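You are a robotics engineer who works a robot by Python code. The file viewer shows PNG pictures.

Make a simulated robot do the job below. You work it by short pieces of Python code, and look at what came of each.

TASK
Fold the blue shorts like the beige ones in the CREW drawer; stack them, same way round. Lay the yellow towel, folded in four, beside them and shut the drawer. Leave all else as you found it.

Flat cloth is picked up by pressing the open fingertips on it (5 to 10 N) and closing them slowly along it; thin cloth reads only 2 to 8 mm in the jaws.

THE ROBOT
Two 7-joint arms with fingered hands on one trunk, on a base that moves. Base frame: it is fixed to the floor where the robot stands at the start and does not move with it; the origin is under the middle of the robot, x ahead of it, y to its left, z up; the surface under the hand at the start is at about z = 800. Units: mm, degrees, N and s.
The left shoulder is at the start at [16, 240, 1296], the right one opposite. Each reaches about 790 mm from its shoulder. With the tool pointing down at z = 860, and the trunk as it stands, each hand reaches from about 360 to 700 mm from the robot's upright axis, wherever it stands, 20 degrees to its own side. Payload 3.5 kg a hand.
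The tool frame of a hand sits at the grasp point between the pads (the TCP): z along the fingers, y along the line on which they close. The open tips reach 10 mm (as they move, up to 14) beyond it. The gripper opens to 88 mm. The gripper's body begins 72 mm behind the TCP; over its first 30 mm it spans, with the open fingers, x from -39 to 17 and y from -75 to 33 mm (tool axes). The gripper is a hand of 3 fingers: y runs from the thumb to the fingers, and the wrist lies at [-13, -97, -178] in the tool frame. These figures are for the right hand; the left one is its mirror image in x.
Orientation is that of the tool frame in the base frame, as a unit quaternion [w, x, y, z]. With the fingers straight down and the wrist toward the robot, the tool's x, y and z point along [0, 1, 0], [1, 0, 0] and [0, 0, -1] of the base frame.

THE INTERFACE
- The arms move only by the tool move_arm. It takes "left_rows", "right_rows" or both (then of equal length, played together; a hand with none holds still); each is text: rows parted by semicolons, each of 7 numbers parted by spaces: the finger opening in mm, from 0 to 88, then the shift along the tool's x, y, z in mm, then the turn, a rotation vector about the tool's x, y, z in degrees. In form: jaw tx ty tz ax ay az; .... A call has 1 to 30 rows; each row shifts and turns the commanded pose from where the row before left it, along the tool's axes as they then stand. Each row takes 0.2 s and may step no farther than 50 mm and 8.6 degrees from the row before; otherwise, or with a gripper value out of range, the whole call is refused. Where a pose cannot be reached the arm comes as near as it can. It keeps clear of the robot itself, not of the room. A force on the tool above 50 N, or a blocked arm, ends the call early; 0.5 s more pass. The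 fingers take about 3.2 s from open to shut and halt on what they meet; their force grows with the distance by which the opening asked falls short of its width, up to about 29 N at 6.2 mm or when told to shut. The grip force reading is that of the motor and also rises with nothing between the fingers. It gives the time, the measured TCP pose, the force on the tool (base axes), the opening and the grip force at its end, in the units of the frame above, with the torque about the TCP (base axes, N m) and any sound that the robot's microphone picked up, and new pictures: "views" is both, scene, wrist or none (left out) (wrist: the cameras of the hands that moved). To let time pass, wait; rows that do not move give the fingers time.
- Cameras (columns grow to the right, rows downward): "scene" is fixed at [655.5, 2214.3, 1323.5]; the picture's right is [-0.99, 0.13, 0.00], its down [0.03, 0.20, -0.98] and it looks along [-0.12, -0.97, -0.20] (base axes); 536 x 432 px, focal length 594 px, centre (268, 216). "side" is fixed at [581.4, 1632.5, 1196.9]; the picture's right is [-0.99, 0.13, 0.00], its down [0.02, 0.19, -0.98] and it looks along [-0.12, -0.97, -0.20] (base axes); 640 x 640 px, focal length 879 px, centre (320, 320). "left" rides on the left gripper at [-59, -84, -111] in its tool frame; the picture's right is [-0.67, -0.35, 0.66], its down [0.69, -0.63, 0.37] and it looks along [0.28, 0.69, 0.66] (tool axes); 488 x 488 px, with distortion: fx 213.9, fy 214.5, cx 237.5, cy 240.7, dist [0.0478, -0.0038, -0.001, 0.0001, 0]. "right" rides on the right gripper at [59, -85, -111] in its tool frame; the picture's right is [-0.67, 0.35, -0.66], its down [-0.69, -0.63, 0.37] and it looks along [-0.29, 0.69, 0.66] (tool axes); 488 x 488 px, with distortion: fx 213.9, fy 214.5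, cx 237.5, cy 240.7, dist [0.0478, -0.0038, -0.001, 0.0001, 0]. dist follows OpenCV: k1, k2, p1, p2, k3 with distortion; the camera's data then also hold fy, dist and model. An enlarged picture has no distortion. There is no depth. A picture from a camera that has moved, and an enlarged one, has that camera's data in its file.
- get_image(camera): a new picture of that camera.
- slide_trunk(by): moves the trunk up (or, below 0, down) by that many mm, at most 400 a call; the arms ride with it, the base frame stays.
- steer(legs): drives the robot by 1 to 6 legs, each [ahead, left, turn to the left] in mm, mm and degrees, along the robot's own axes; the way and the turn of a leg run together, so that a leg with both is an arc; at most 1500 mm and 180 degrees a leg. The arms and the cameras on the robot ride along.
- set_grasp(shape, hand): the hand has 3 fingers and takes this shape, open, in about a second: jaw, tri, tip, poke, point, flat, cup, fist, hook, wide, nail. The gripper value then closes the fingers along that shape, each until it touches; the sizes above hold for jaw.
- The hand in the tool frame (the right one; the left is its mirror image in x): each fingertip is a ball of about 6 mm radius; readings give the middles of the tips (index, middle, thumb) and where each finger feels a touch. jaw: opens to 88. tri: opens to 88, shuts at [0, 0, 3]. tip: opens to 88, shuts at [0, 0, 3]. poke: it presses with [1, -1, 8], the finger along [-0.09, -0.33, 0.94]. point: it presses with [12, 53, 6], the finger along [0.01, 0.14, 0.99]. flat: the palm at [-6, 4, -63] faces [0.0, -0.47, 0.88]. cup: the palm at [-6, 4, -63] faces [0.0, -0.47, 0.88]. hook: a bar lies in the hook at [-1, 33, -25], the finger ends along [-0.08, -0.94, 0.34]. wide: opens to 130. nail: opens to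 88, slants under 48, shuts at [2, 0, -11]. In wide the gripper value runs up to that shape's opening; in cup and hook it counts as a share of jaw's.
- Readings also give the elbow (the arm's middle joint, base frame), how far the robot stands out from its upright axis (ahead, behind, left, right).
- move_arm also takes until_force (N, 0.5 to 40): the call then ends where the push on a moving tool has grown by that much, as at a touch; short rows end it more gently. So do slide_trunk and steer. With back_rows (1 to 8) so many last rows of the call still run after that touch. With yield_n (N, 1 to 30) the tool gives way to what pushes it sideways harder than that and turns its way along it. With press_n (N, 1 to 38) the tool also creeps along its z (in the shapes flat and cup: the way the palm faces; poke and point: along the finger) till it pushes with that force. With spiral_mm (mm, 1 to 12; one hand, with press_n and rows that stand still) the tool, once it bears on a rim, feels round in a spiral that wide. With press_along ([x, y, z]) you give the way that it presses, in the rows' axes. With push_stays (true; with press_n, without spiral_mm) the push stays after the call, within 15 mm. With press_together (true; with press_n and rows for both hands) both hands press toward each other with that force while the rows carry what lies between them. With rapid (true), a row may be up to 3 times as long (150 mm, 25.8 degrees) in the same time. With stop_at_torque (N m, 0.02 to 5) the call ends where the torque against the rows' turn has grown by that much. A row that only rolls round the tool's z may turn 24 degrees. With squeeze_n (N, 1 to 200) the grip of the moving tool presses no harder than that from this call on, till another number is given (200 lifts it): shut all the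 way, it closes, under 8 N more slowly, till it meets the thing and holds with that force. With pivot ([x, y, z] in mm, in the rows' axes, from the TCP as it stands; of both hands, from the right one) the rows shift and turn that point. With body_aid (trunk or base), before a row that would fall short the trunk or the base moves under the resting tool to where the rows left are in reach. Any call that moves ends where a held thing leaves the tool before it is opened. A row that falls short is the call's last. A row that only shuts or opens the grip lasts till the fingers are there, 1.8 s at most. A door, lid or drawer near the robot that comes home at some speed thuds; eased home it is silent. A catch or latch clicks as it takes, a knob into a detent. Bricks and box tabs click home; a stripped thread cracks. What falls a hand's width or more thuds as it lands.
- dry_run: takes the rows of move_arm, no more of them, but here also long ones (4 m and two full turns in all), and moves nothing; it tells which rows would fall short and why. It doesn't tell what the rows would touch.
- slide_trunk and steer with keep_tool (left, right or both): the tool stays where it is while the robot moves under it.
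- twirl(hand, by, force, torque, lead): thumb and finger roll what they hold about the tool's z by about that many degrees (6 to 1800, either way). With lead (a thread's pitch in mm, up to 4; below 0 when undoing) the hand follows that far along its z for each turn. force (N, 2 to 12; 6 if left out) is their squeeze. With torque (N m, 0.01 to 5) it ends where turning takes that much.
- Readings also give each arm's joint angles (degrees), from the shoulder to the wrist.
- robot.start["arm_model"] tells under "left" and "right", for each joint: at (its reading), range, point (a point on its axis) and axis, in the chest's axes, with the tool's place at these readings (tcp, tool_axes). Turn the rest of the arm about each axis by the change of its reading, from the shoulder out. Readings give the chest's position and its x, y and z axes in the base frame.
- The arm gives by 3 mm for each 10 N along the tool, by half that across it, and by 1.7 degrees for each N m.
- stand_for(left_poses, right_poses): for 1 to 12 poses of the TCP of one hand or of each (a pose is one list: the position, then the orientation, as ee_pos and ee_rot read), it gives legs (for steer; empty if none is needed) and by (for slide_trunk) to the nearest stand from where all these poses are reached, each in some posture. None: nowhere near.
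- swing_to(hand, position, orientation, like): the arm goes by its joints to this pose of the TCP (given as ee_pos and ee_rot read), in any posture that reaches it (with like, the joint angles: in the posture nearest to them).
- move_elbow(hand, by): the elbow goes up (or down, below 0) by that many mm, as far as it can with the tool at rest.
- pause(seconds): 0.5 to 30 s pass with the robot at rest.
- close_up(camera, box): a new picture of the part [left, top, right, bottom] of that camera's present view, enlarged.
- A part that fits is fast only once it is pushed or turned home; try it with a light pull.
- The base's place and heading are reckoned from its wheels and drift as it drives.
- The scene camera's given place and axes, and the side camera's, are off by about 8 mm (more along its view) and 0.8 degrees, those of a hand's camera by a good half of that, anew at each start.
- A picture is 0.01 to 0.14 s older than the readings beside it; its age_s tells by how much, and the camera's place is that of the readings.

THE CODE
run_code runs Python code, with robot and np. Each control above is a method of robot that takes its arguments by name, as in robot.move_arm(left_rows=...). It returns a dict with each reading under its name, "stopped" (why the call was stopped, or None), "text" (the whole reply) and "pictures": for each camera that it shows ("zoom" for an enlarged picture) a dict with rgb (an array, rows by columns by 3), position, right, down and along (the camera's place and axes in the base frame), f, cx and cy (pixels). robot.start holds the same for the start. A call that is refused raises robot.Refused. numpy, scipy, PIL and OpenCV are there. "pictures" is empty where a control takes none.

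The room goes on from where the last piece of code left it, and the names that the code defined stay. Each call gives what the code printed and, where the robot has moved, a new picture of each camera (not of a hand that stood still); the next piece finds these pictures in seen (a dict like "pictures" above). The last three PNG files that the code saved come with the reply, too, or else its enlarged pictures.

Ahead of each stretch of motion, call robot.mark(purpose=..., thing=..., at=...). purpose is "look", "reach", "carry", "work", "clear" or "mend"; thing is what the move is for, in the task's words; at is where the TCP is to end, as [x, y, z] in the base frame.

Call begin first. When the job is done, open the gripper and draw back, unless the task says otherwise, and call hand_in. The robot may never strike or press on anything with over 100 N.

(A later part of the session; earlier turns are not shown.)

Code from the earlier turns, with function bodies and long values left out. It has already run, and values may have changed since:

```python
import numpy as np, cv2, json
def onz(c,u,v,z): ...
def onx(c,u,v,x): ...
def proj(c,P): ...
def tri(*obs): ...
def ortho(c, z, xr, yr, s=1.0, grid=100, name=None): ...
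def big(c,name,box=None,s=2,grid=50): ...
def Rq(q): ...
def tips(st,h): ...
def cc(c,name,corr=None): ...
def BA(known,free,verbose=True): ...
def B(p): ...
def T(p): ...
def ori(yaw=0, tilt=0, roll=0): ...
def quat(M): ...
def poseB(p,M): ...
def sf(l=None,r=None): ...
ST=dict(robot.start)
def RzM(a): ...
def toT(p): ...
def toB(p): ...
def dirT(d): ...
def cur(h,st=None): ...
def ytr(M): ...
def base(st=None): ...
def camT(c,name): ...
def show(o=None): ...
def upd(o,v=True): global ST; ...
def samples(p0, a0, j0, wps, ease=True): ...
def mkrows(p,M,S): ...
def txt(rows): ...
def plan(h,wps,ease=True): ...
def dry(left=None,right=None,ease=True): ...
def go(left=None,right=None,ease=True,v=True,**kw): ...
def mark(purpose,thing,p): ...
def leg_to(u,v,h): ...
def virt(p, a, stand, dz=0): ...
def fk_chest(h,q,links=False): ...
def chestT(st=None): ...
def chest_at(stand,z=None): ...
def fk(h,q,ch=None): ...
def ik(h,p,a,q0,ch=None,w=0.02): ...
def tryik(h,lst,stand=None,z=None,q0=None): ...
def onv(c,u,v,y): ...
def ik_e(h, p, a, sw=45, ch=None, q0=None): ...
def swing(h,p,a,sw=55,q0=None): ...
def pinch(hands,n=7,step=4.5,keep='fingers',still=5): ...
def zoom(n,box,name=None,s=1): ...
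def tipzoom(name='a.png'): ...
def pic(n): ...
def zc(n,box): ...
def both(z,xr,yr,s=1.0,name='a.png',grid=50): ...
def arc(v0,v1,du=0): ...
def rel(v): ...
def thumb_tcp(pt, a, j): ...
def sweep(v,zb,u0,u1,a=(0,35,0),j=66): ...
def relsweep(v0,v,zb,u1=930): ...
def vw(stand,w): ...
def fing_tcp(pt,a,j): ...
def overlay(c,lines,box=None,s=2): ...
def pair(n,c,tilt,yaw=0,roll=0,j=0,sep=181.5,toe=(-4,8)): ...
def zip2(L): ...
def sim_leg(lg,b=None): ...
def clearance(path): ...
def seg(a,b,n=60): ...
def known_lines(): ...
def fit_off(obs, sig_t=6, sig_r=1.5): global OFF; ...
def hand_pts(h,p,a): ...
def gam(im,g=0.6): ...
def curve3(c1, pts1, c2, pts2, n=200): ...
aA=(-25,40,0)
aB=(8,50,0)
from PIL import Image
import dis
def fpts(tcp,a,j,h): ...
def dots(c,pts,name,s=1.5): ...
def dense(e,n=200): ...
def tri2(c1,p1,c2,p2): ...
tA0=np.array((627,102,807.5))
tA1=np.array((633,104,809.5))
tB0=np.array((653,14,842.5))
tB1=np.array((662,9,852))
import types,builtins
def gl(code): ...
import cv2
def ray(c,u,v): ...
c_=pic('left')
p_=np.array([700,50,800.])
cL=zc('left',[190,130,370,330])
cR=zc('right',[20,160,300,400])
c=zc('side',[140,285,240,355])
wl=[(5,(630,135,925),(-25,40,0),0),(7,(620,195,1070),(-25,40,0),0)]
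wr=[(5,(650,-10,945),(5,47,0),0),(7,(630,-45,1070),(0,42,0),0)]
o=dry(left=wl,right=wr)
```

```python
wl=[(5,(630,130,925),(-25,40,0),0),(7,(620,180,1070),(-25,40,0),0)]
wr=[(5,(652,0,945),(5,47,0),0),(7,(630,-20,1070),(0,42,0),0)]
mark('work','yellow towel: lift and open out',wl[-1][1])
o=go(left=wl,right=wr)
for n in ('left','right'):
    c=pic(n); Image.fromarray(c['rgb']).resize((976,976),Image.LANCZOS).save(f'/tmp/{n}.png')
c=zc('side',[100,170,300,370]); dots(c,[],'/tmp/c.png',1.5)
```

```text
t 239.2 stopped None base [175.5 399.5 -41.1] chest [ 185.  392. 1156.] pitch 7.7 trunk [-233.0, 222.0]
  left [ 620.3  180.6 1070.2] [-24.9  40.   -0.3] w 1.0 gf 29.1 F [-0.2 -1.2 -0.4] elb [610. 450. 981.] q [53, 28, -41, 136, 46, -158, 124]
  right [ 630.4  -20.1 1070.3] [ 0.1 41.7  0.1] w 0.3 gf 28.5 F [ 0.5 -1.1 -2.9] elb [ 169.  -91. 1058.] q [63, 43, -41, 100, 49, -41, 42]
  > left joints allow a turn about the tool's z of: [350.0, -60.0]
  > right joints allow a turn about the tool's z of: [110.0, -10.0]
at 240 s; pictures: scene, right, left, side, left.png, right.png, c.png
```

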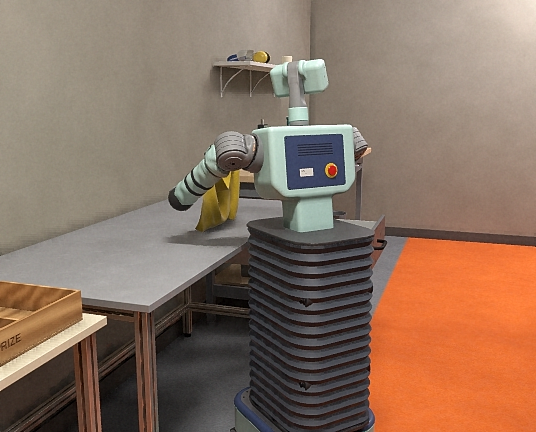

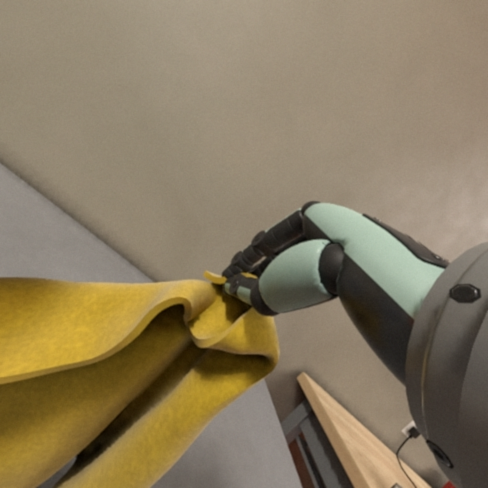

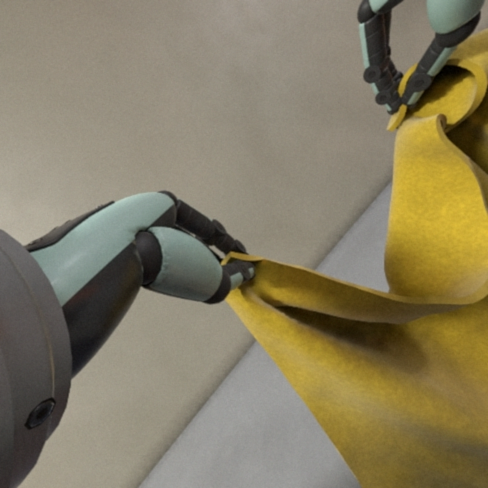

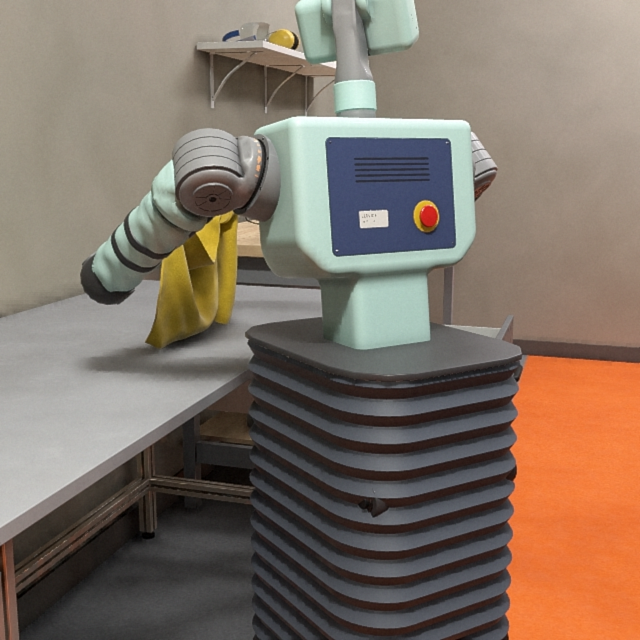

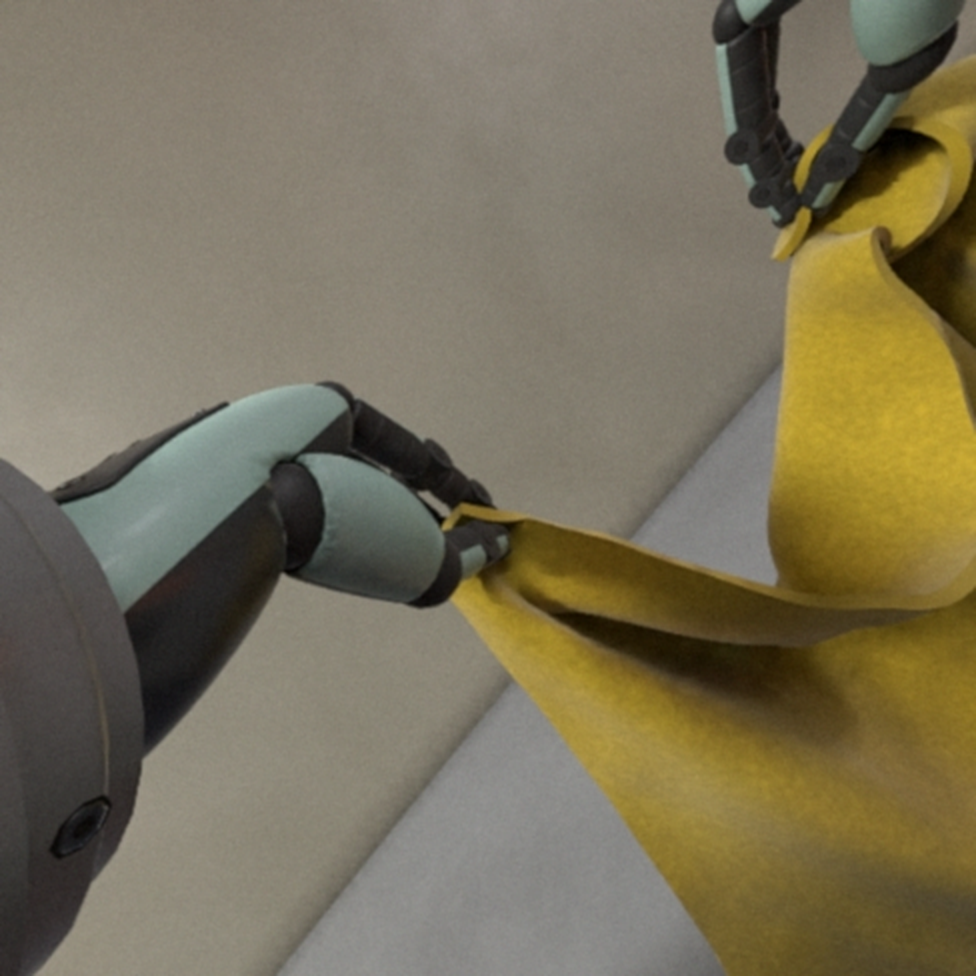

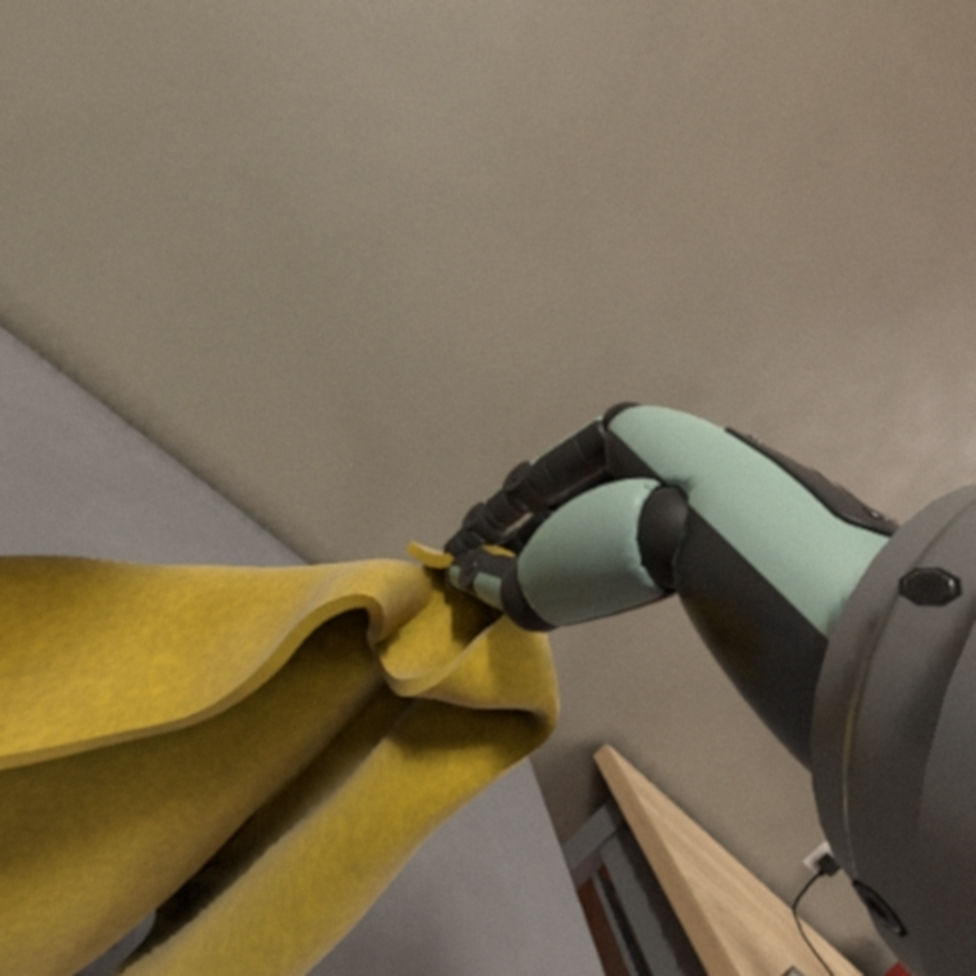

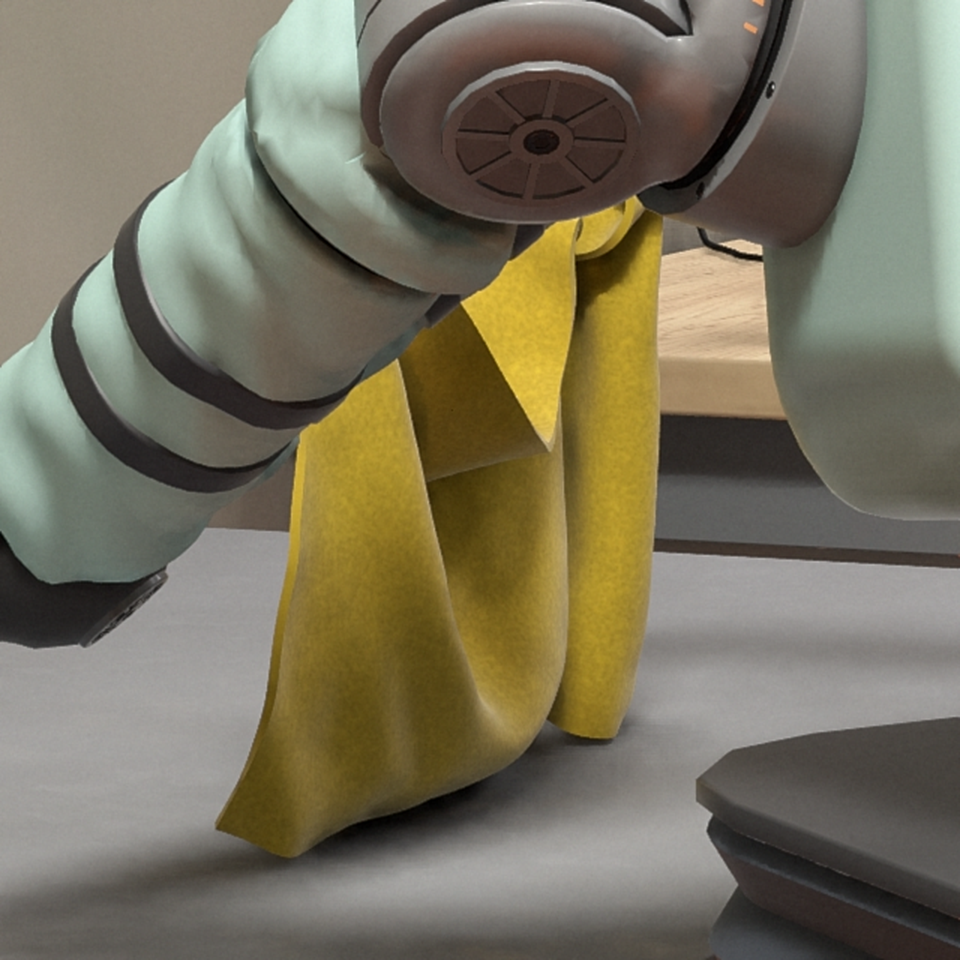

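```python
cL=zc('left',[340,0,488,190]); cR=zc('right',[150,230,310,390])
dots(cL,[],'/tmp/a.png',2); dots(cR,[],'/tmp/b.png',2)
cS=zc('scene',[170,140,270,240]); dots(cS,[],'/tmp/c.png',1.8)
print(cS['rgb'].shape)
```

```text
(432, 536, 3)
at 240 s; pictures: a.png, b.png, c.png
```

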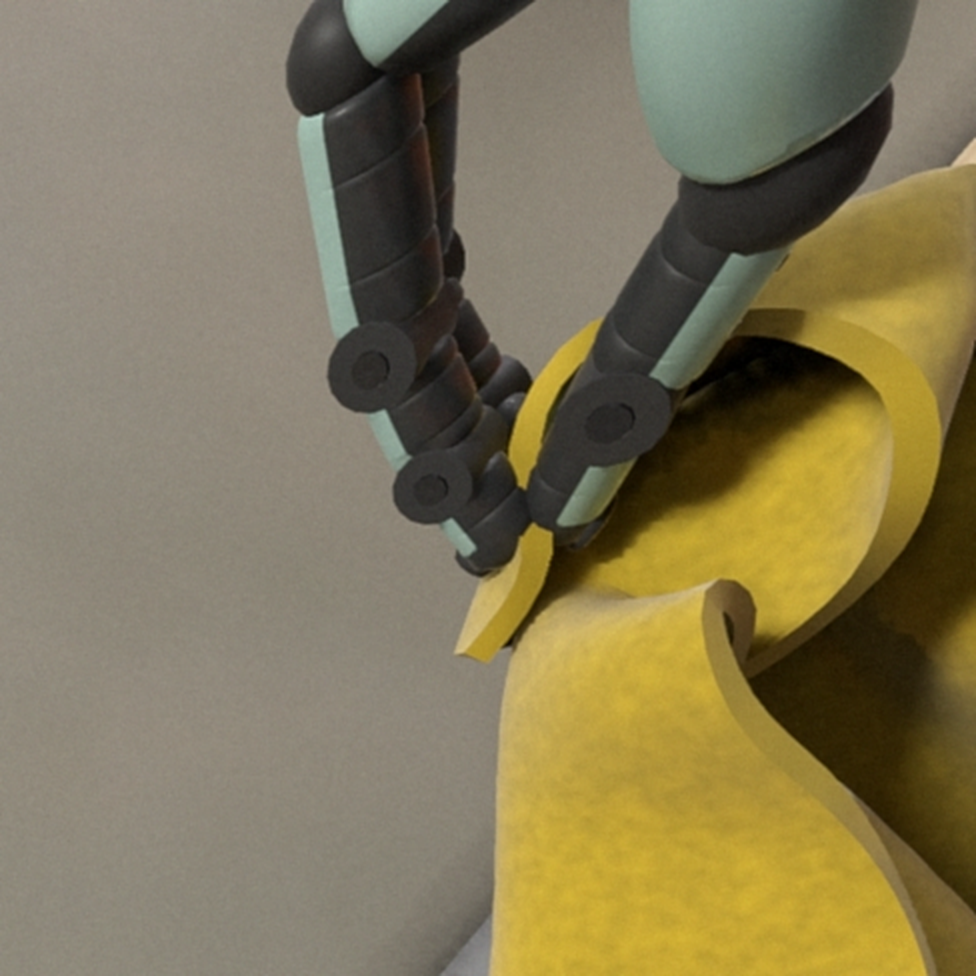

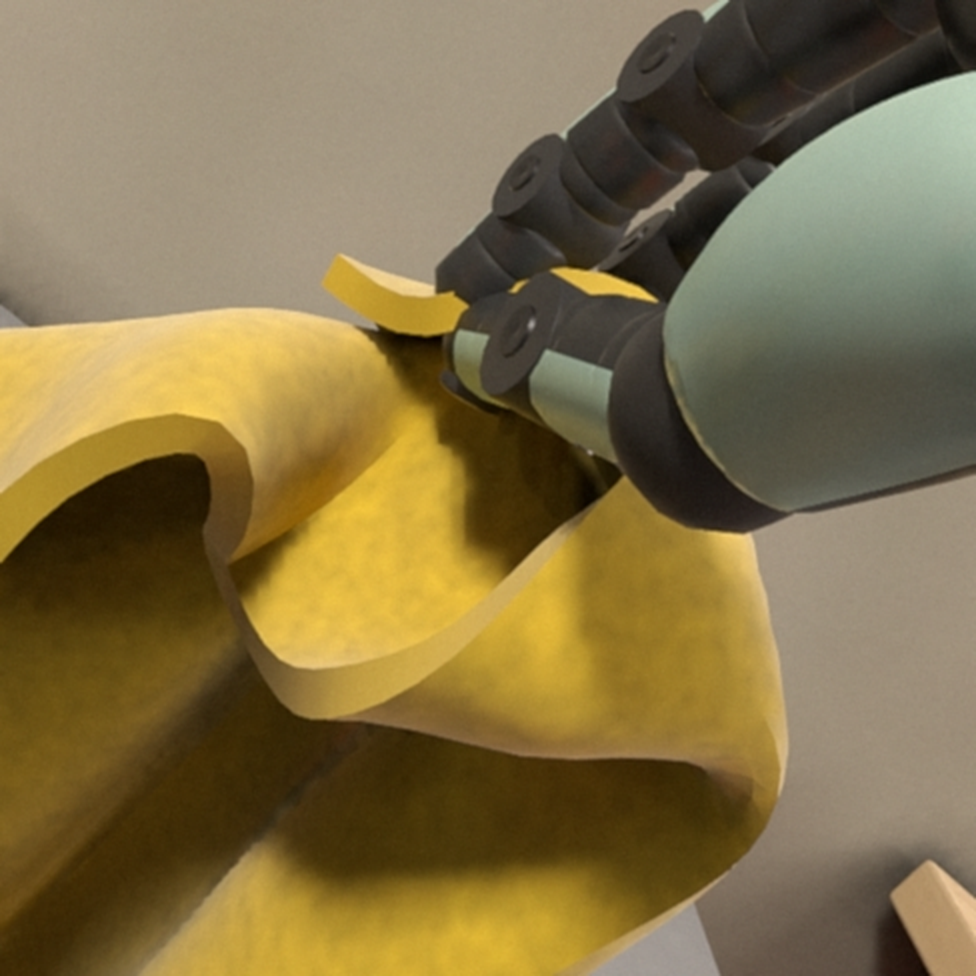

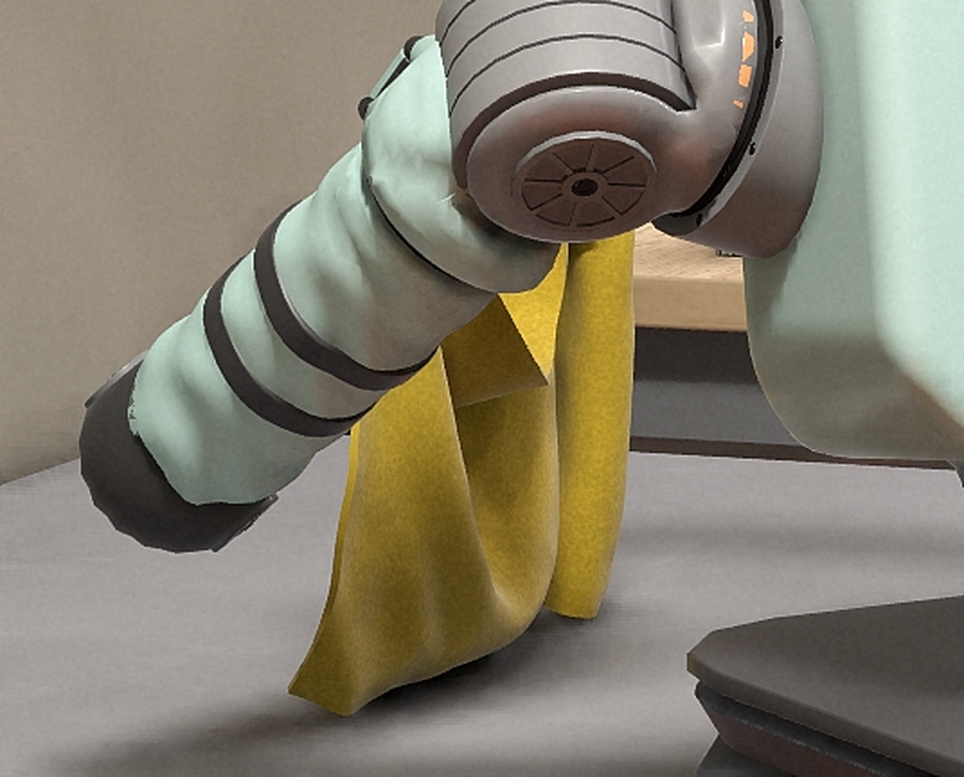

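```python
def rp(a,l,z,b=None):
    b=base() if b is None else b
    h=np.radians(b[2]); return np.array([b[0]+a*np.cos(h)-l*np.sin(h), b[1]+a*np.sin(h)+l*np.cos(h), z])
def pr(p,b=None):
    b=base() if b is None else b
    h=np.radians(b[2]); d=np.array(p[:2])-np.array(b[:2]); return np.array([d[0]*np.cos(h)+d[1]*np.sin(h), -d[0]*np.sin(h)+d[1]*np.cos(h), p[2]])
def ra(y,t,r,b=None):
    b=base() if b is None else b
    return (y+b[2],t,r)
print(pr(cur('left')[0]),pr(cur('right')[0]))
for aR in ((-80,10,45),(-70,20,45),(-60,25,45)):
  for aL in ((0,45,-25),):
    wl=[(16,rp(600,165,1110),ra(*aL),0)]
    wr=[(16,rp(600,-165,1110),ra(*aR),0)]
    o=dry(left=wl,right=wr)
```

```text
[ 479.20975813  127.13248093 1070.2       ] [ 618.65570991  -17.50664425 1070.3       ]
left 16 max step 11.0 3.1
right 16 max step 12.7 9.5
every row is in reach
left fingertips at the last pose, as now bent (base frame): [[708.0, -209.0, 1116.0], [720.0, -201.0, 1108.0], [709.0, -201.0, 1114.0]]
right fingertips at the last pose, as now bent (base frame): [[407.0, -334.0, 1113.0], [396.0, -326.0, 1101.0], [409.0, -327.0, 1109.0]]
left 16 max step 11.0 3.1
right 16 max step 12.7 8.2
every row is in reach
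left fingertips at the last pose, as now bent (base frame): [[708.0, -209.0, 1116.0], [720.0, -201.0, 1108.0], [709.0, -201.0, 1114.0]]
right fingertips at the last pose, as now bent (base frame): [[408.0, -333.0, 1113.0], [395.0, -329.0, 1103.0], [409.0, -327.0, 1109.0]]
left 16 max step 11.0 3.1
right 16 max step 12.7 7.2
every row is in reach
left fingertips at the last pose, as now bent (base frame): [[708.0, -209.0, 1116.0], [720.0, -201.0, 1108.0], [709.0, -201.0, 1114.0]]
right fingertips at the last pose, as now bent (base frame): [[409.0, -333.0, 1113.0], [395.0, -332.0, 1104.0], [409.0, -327.0, 1108.0]]
at 240 s; pictures: scene, side
```

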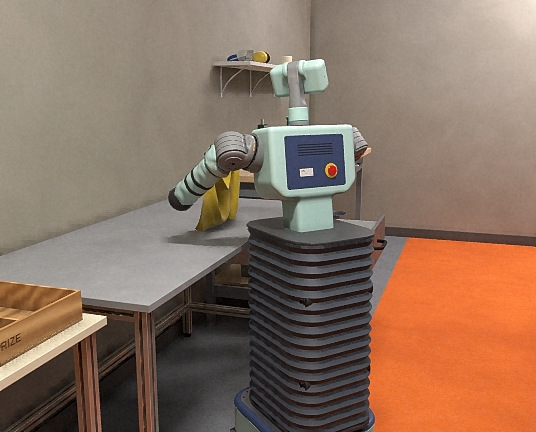

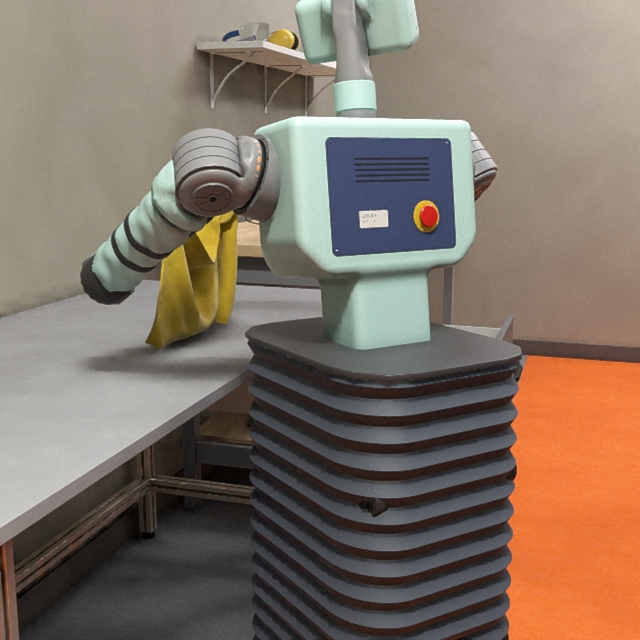

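```python
wl=[(19,rp(600,165,1110),ra(0,45,-25),0)]
wr=[(19,rp(600,-165,1110),ra(-80,10,45),0)]
mark('work','yellow towel: spread it out',wl[-1][1])
o=go(left=wl,right=wr)
for n in ('left','right'):
    c=pic(n); Image.fromarray(c['rgb']).resize((976,976),Image.LANCZOS).save(f'/tmp/{n}.png')
c=zc('side',[70,160,290,380]); dots(c,[],'/tmp/c.png',1.5)
```

```text
t 245.1 stopped None base [175.5 399.5 -41.1] chest [ 186.  393. 1156.] pitch 7.7 trunk [-233.0, 222.0]
  left [ 736.   129.9 1110.1] [-40.9  45.  -24.8] w 1.0 gf 29.5 F [2.  0.7 1.6] elb [ 673.  597. 1106.] q [57, 67, -41, 118, 26, -49, 98]
  right [ 519.8 -118.1 1109.7] [-120.9   10.3   45. ] w 0.0 gf 29.4 F [-0.8  0.4 -1.5] elb [279.  41. 987.] q [60, 4, -12, 103, 18, -146, 147]
  > left joints allow a turn about the tool's z of: [300.0, -110.0]
  > right joints allow a turn about the tool's z of: [40.0, -140.0]
at 247 s; pictures: scene, right, left, side, left.png, right.png, c.png
```

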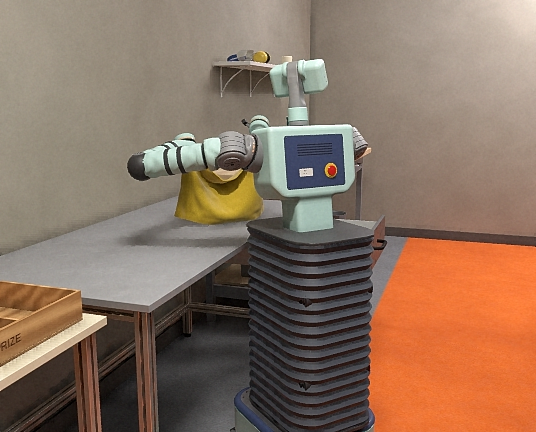

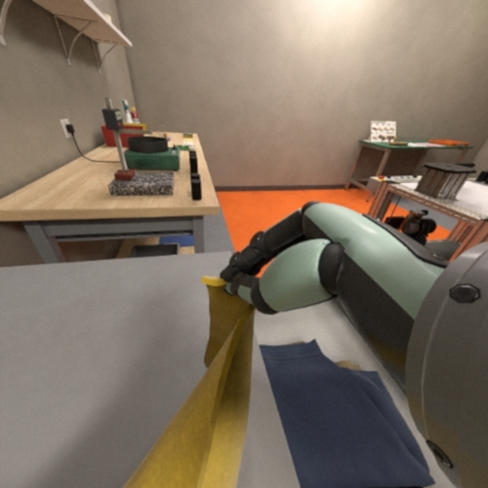

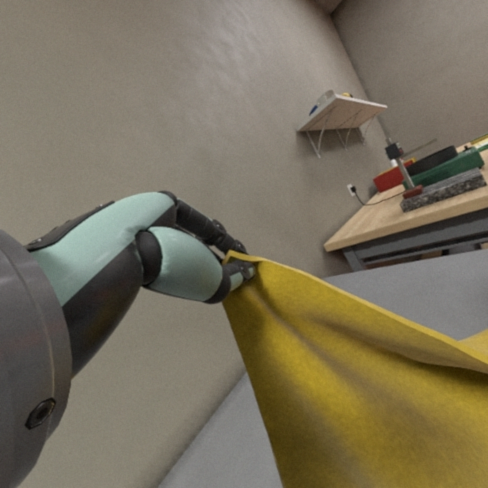

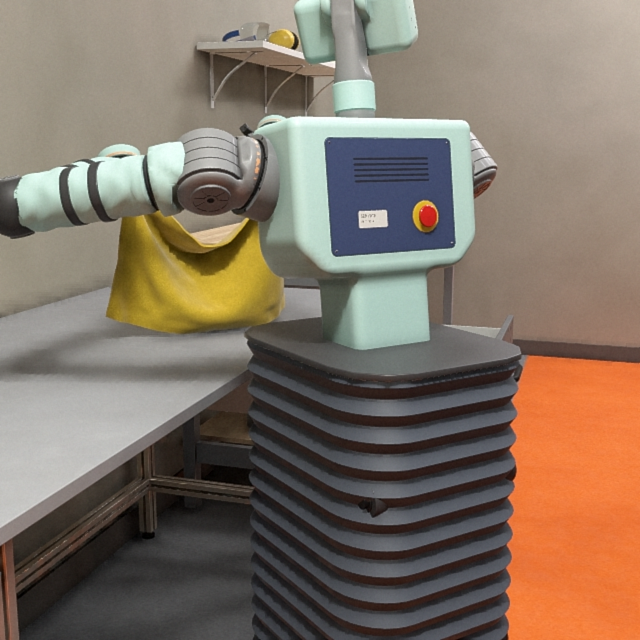

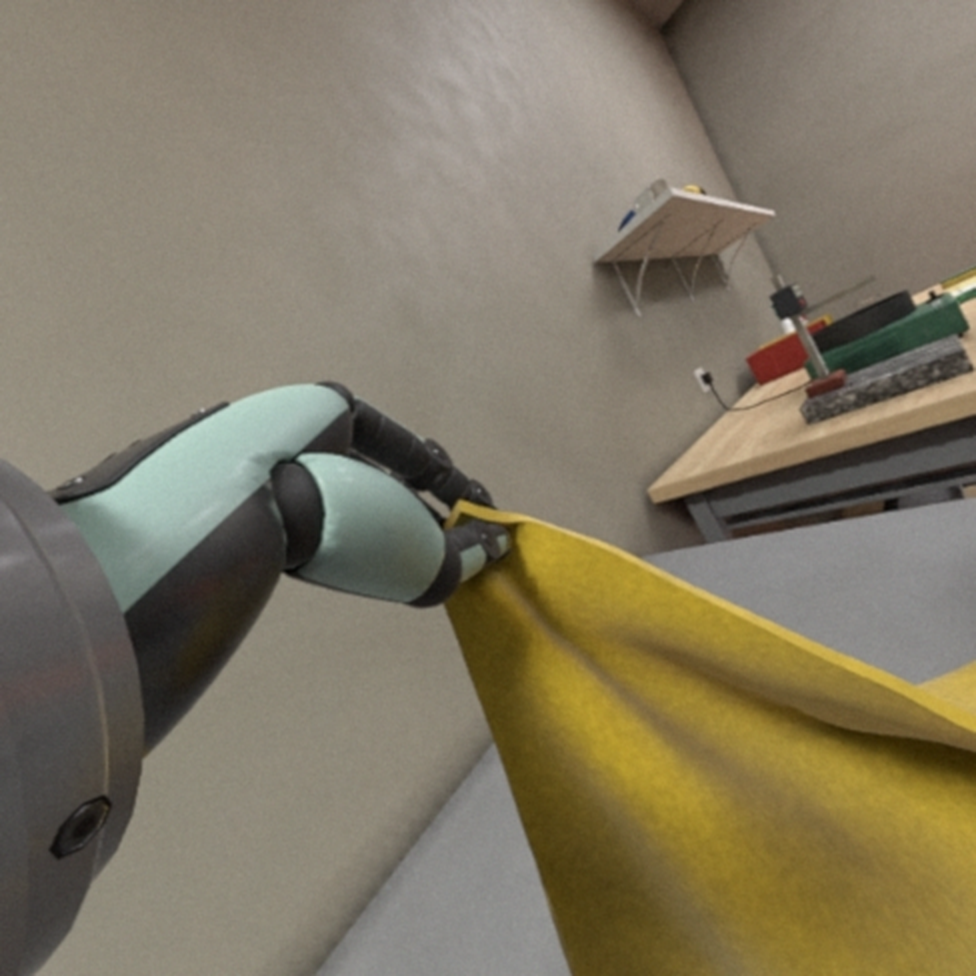

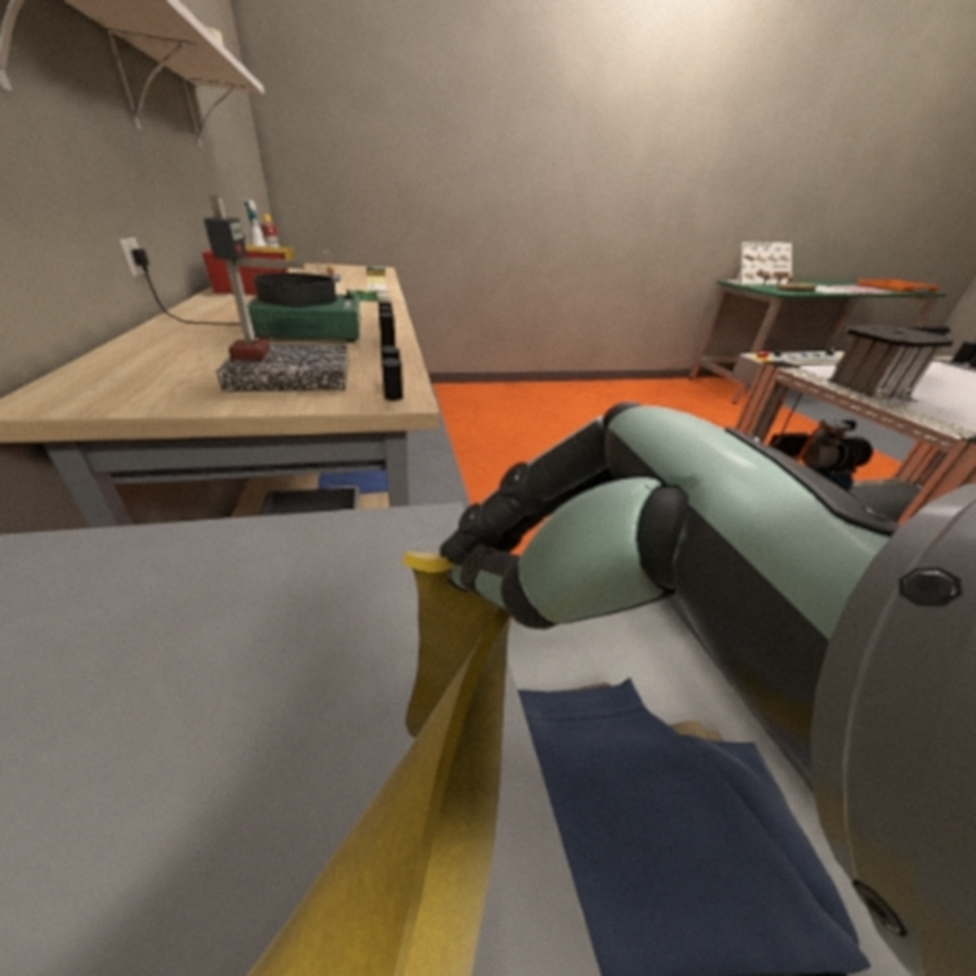

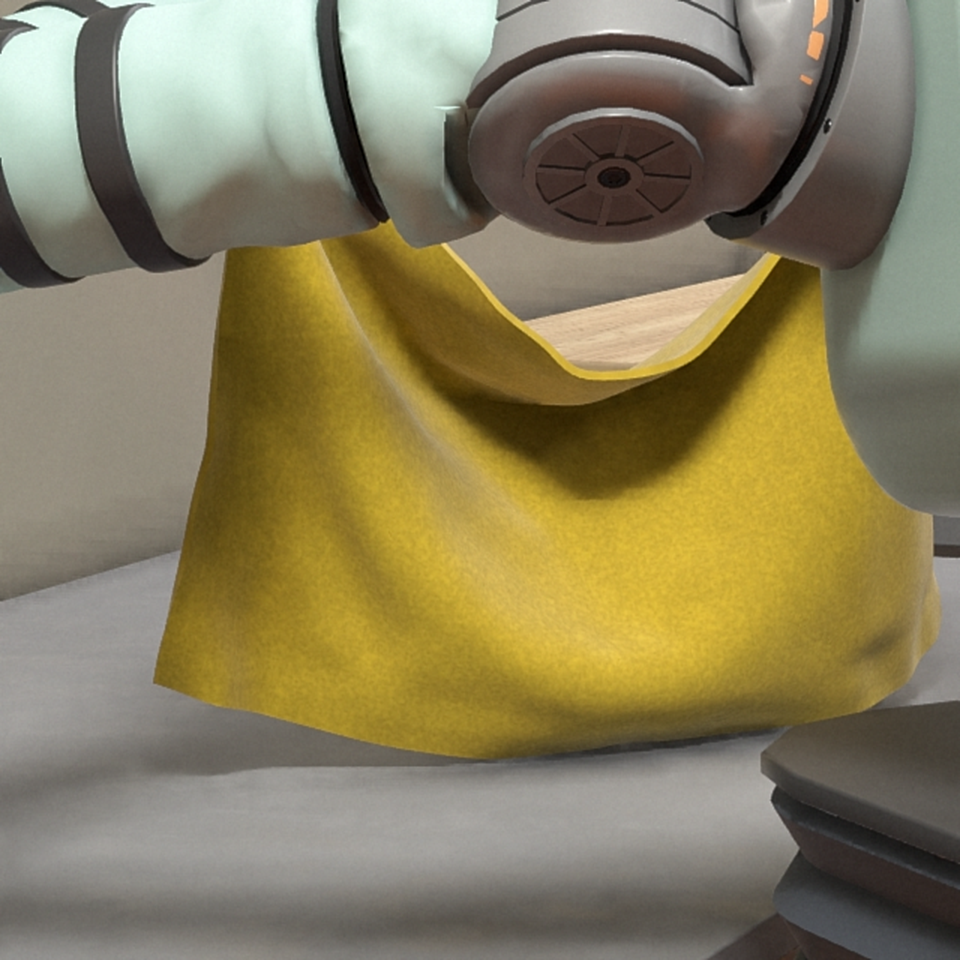

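```python
cS=zc('side',[70,160,290,380]); cC=zc('scene',[150,130,280,240]); cR=zc('right',[170,240,290,380]); cL=pic('left')
dots(cC,[],'/tmp/a.png',1.8); dots(cR,[],'/tmp/b.png',2)
b_=base(); n_=np.array([np.cos(np.radians(b_[2])),np.sin(np.radians(b_[2])),0])
def ona(c,u,v,a):
    o,d=ray(c,u,v); p0=rp(a,0,0); t=np.dot(p0-o,n_)/np.dot(d,n_); return o+t*d
for a in (560,600,640):
    E=[ona(cS,u/1.5,v/1.5,a) for u,v in [(445,245),(500,305),(560,362),(590,375),(650,373),(700,352),(740,305),(778,255)]]
    print(a,[np.round(pr(p)).tolist() for p in E]); 
    Dp=ona(cS,153/1.5,683/1.5,a); print('D',pr(Dp),np.linalg.norm(Dp-cur('left')[0]))
    print('mid bottom',pr(ona(cS,490/1.5,758/1.5,a)))
```

```text
560 [[560.0, 99.0, 1054.0], [560.0, 73.0, 1025.0], [560.0, 43.0, 997.0], [560.0, 28.0, 990.0], [560.0, -4.0, 989.0], [560.0, -30.0, 997.0], [560.0, -52.0, 1019.0], [560.0, -73.0, 1042.0]]
D [560.         246.47885987 862.94962581] 263.2453077021697
mid bottom [560.          84.44534016 810.00128688]
600 [[600.0, 83.0, 1051.0], [600.0, 56.0, 1021.0], [600.0, 25.0, 992.0], [600.0, 10.0, 985.0], [600.0, -22.0, 984.0], [600.0, -50.0, 993.0], [600.0, -72.0, 1015.0], [600.0, -94.0, 1039.0]]
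D [600.         233.58869379 854.95916024] 264.19944410094735
mid bottom [600.          67.67289239 800.74219265]
640 [[640.0, 66.0, 1047.0], [640.0, 39.0, 1017.0], [640.0, 7.0, 987.0], [640.0, -9.0, 980.0], [640.0, -41.0, 979.0], [640.0, -69.0, 988.0], [640.0, -92.0, 1011.0], [640.0, -114.0, 1035.0]]
D [640.         220.6985277  846.96869466] 271.9643512354212
mid bottom [640.          50.90044463 791.48309842]
at 247 s; pictures: a.png, b.png
```

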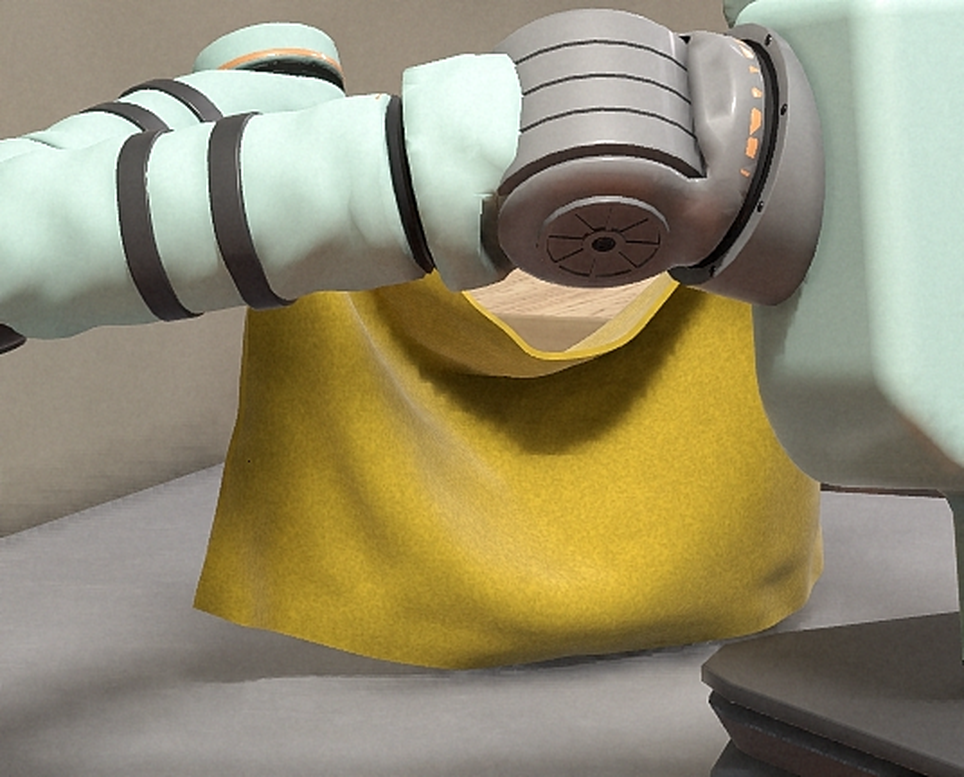

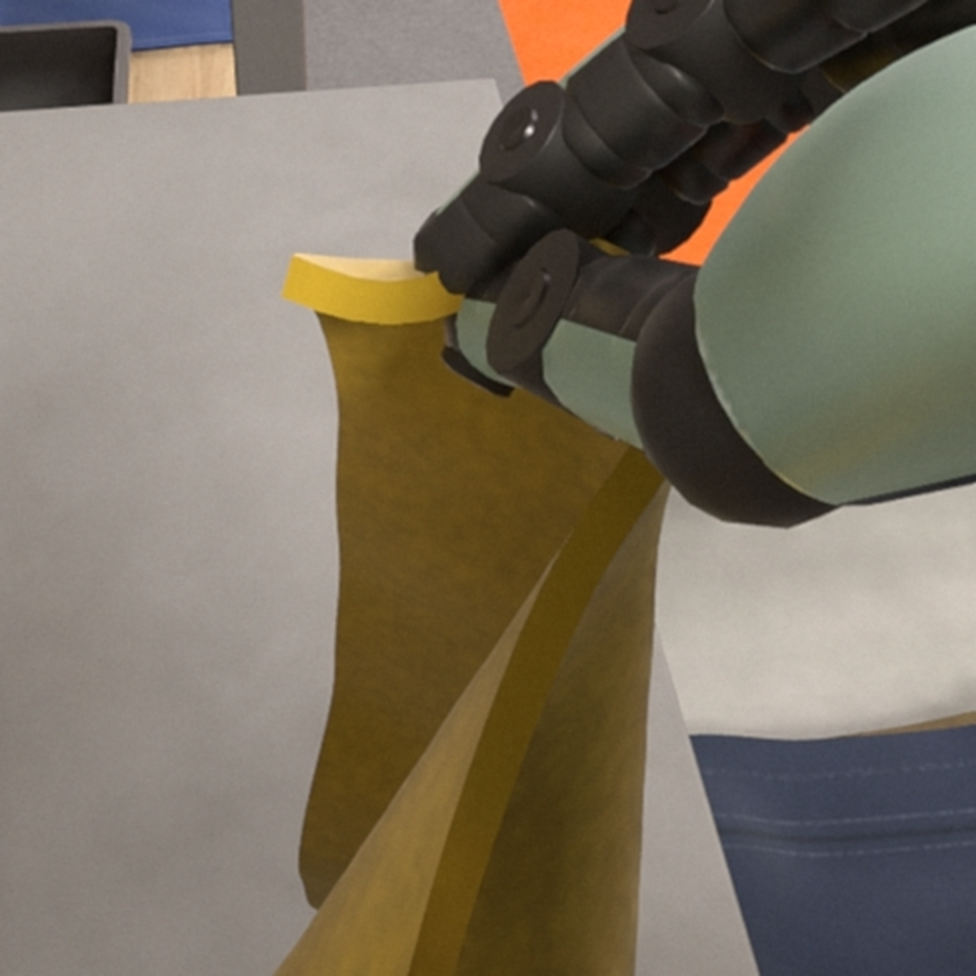

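```python
def rep(o):
    t=o['text']; return 'OK' if 'every row is in reach' in t else t[:420]
import io,contextlib
def dq(**k):
    with contextlib.redirect_stdout(io.StringIO()):
        o=dry(**k)
    return rep(o)
print(ST['trunk travel left (down, up)'])
for a0 in (720,750):
  for lB in (-125,-160):
    for aE in ((-80,10,45),(-60,30,35),(-45,35,30)):
        wl=[(4,rp(a0,lB+410,1095),ra(0,45,-25),0),(10,rp(410,lB+410,815),ra(0,50,-25),0)]
        wr=[(4,rp(a0,lB,1095),ra(-80,10,45),0),(10,rp(400,lB,815),ra(*aE),0)]
        print(a0,lB,aE,dq(left=wl,right=wr))
```

```text
[-233.0, 222.0]
720 -125 (-80, 10, 45) OK
720 -125 (-60, 30, 35) OK
720 -125 (-45, 35, 30) OK
720 -160 (-80, 10, 45) OK
720 -160 (-60, 30, 35) OK
720 -160 (-45, 35, 30) OK
750 -125 (-80, 10, 45) OK
750 -125 (-60, 30, 35) OK
750 -125 (-45, 35, 30) OK
750 -160 (-80, 10, 45) OK
750 -160 (-60, 30, 35) OK
750 -160 (-45, 35, 30) OK
at 247 s; pictures: scene, side
```

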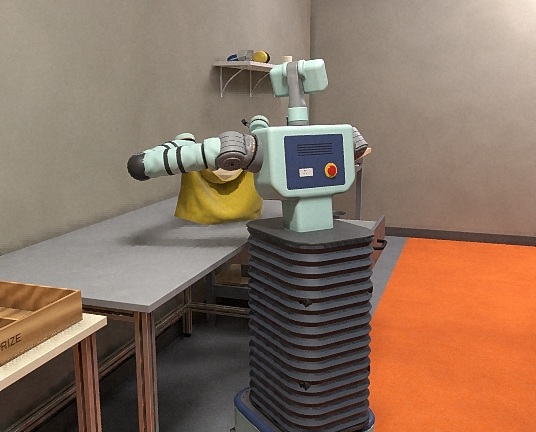

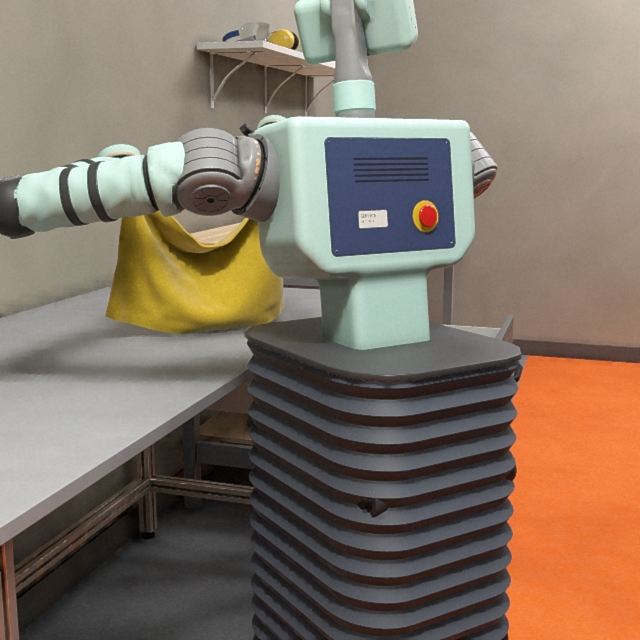

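```python
wl=[(7,rp(740,265,1105),ra(0,45,-25),0)]
wr=[(7,rp(740,-135,1105),ra(-80,10,45),0)]
print(dq(left=wl,right=wr))
mark('work','yellow towel: spread it out',wl[-1][1])
o=go(left=wl,right=wr)
lg=leg_to(172,690,-41); print(lg, clearance(sim_leg(lg)))
c=zc('side',[40,160,290,380]); dots(c,[],'/tmp/c.png',1.5)
cR=zc('right',[170,240,290,380]); dots(cR,[],'/tmp/b.png',1.5)
```

```text
OK
t 249.3 stopped None base [175.5 399.5 -41.1] chest [ 187.  392. 1156.] pitch 7.7 trunk [-233.0, 222.0]
  left [ 907.6  112.8 1104.7] [-41.1  44.7 -25.1] w 1.0 gf 28.8 F [1.6 1.7 2.7] elb [ 684.  548. 1158.] q [76, 65, -64, 74, 37, -7, 74]
  right [ 644.7 -189.2 1105.1] [-121.4    9.8   45.1] w 0.0 gf 29.4 F [ 0.1 -0.3 -0.8] elb [ 321.   14. 1097.] q [82, 10, -21, 55, 16, -113, 150]
  > left joints allow a turn about the tool's z of: [60.0, -130.0]
  > right joints allow a turn about the tool's z of: [30.0, -130.0]
[-193.34199012232824, 216.77833722316208, 0.07169182537262486] (33, 50)
at 250 s; pictures: scene, right, left, side, c.png, b.png
```

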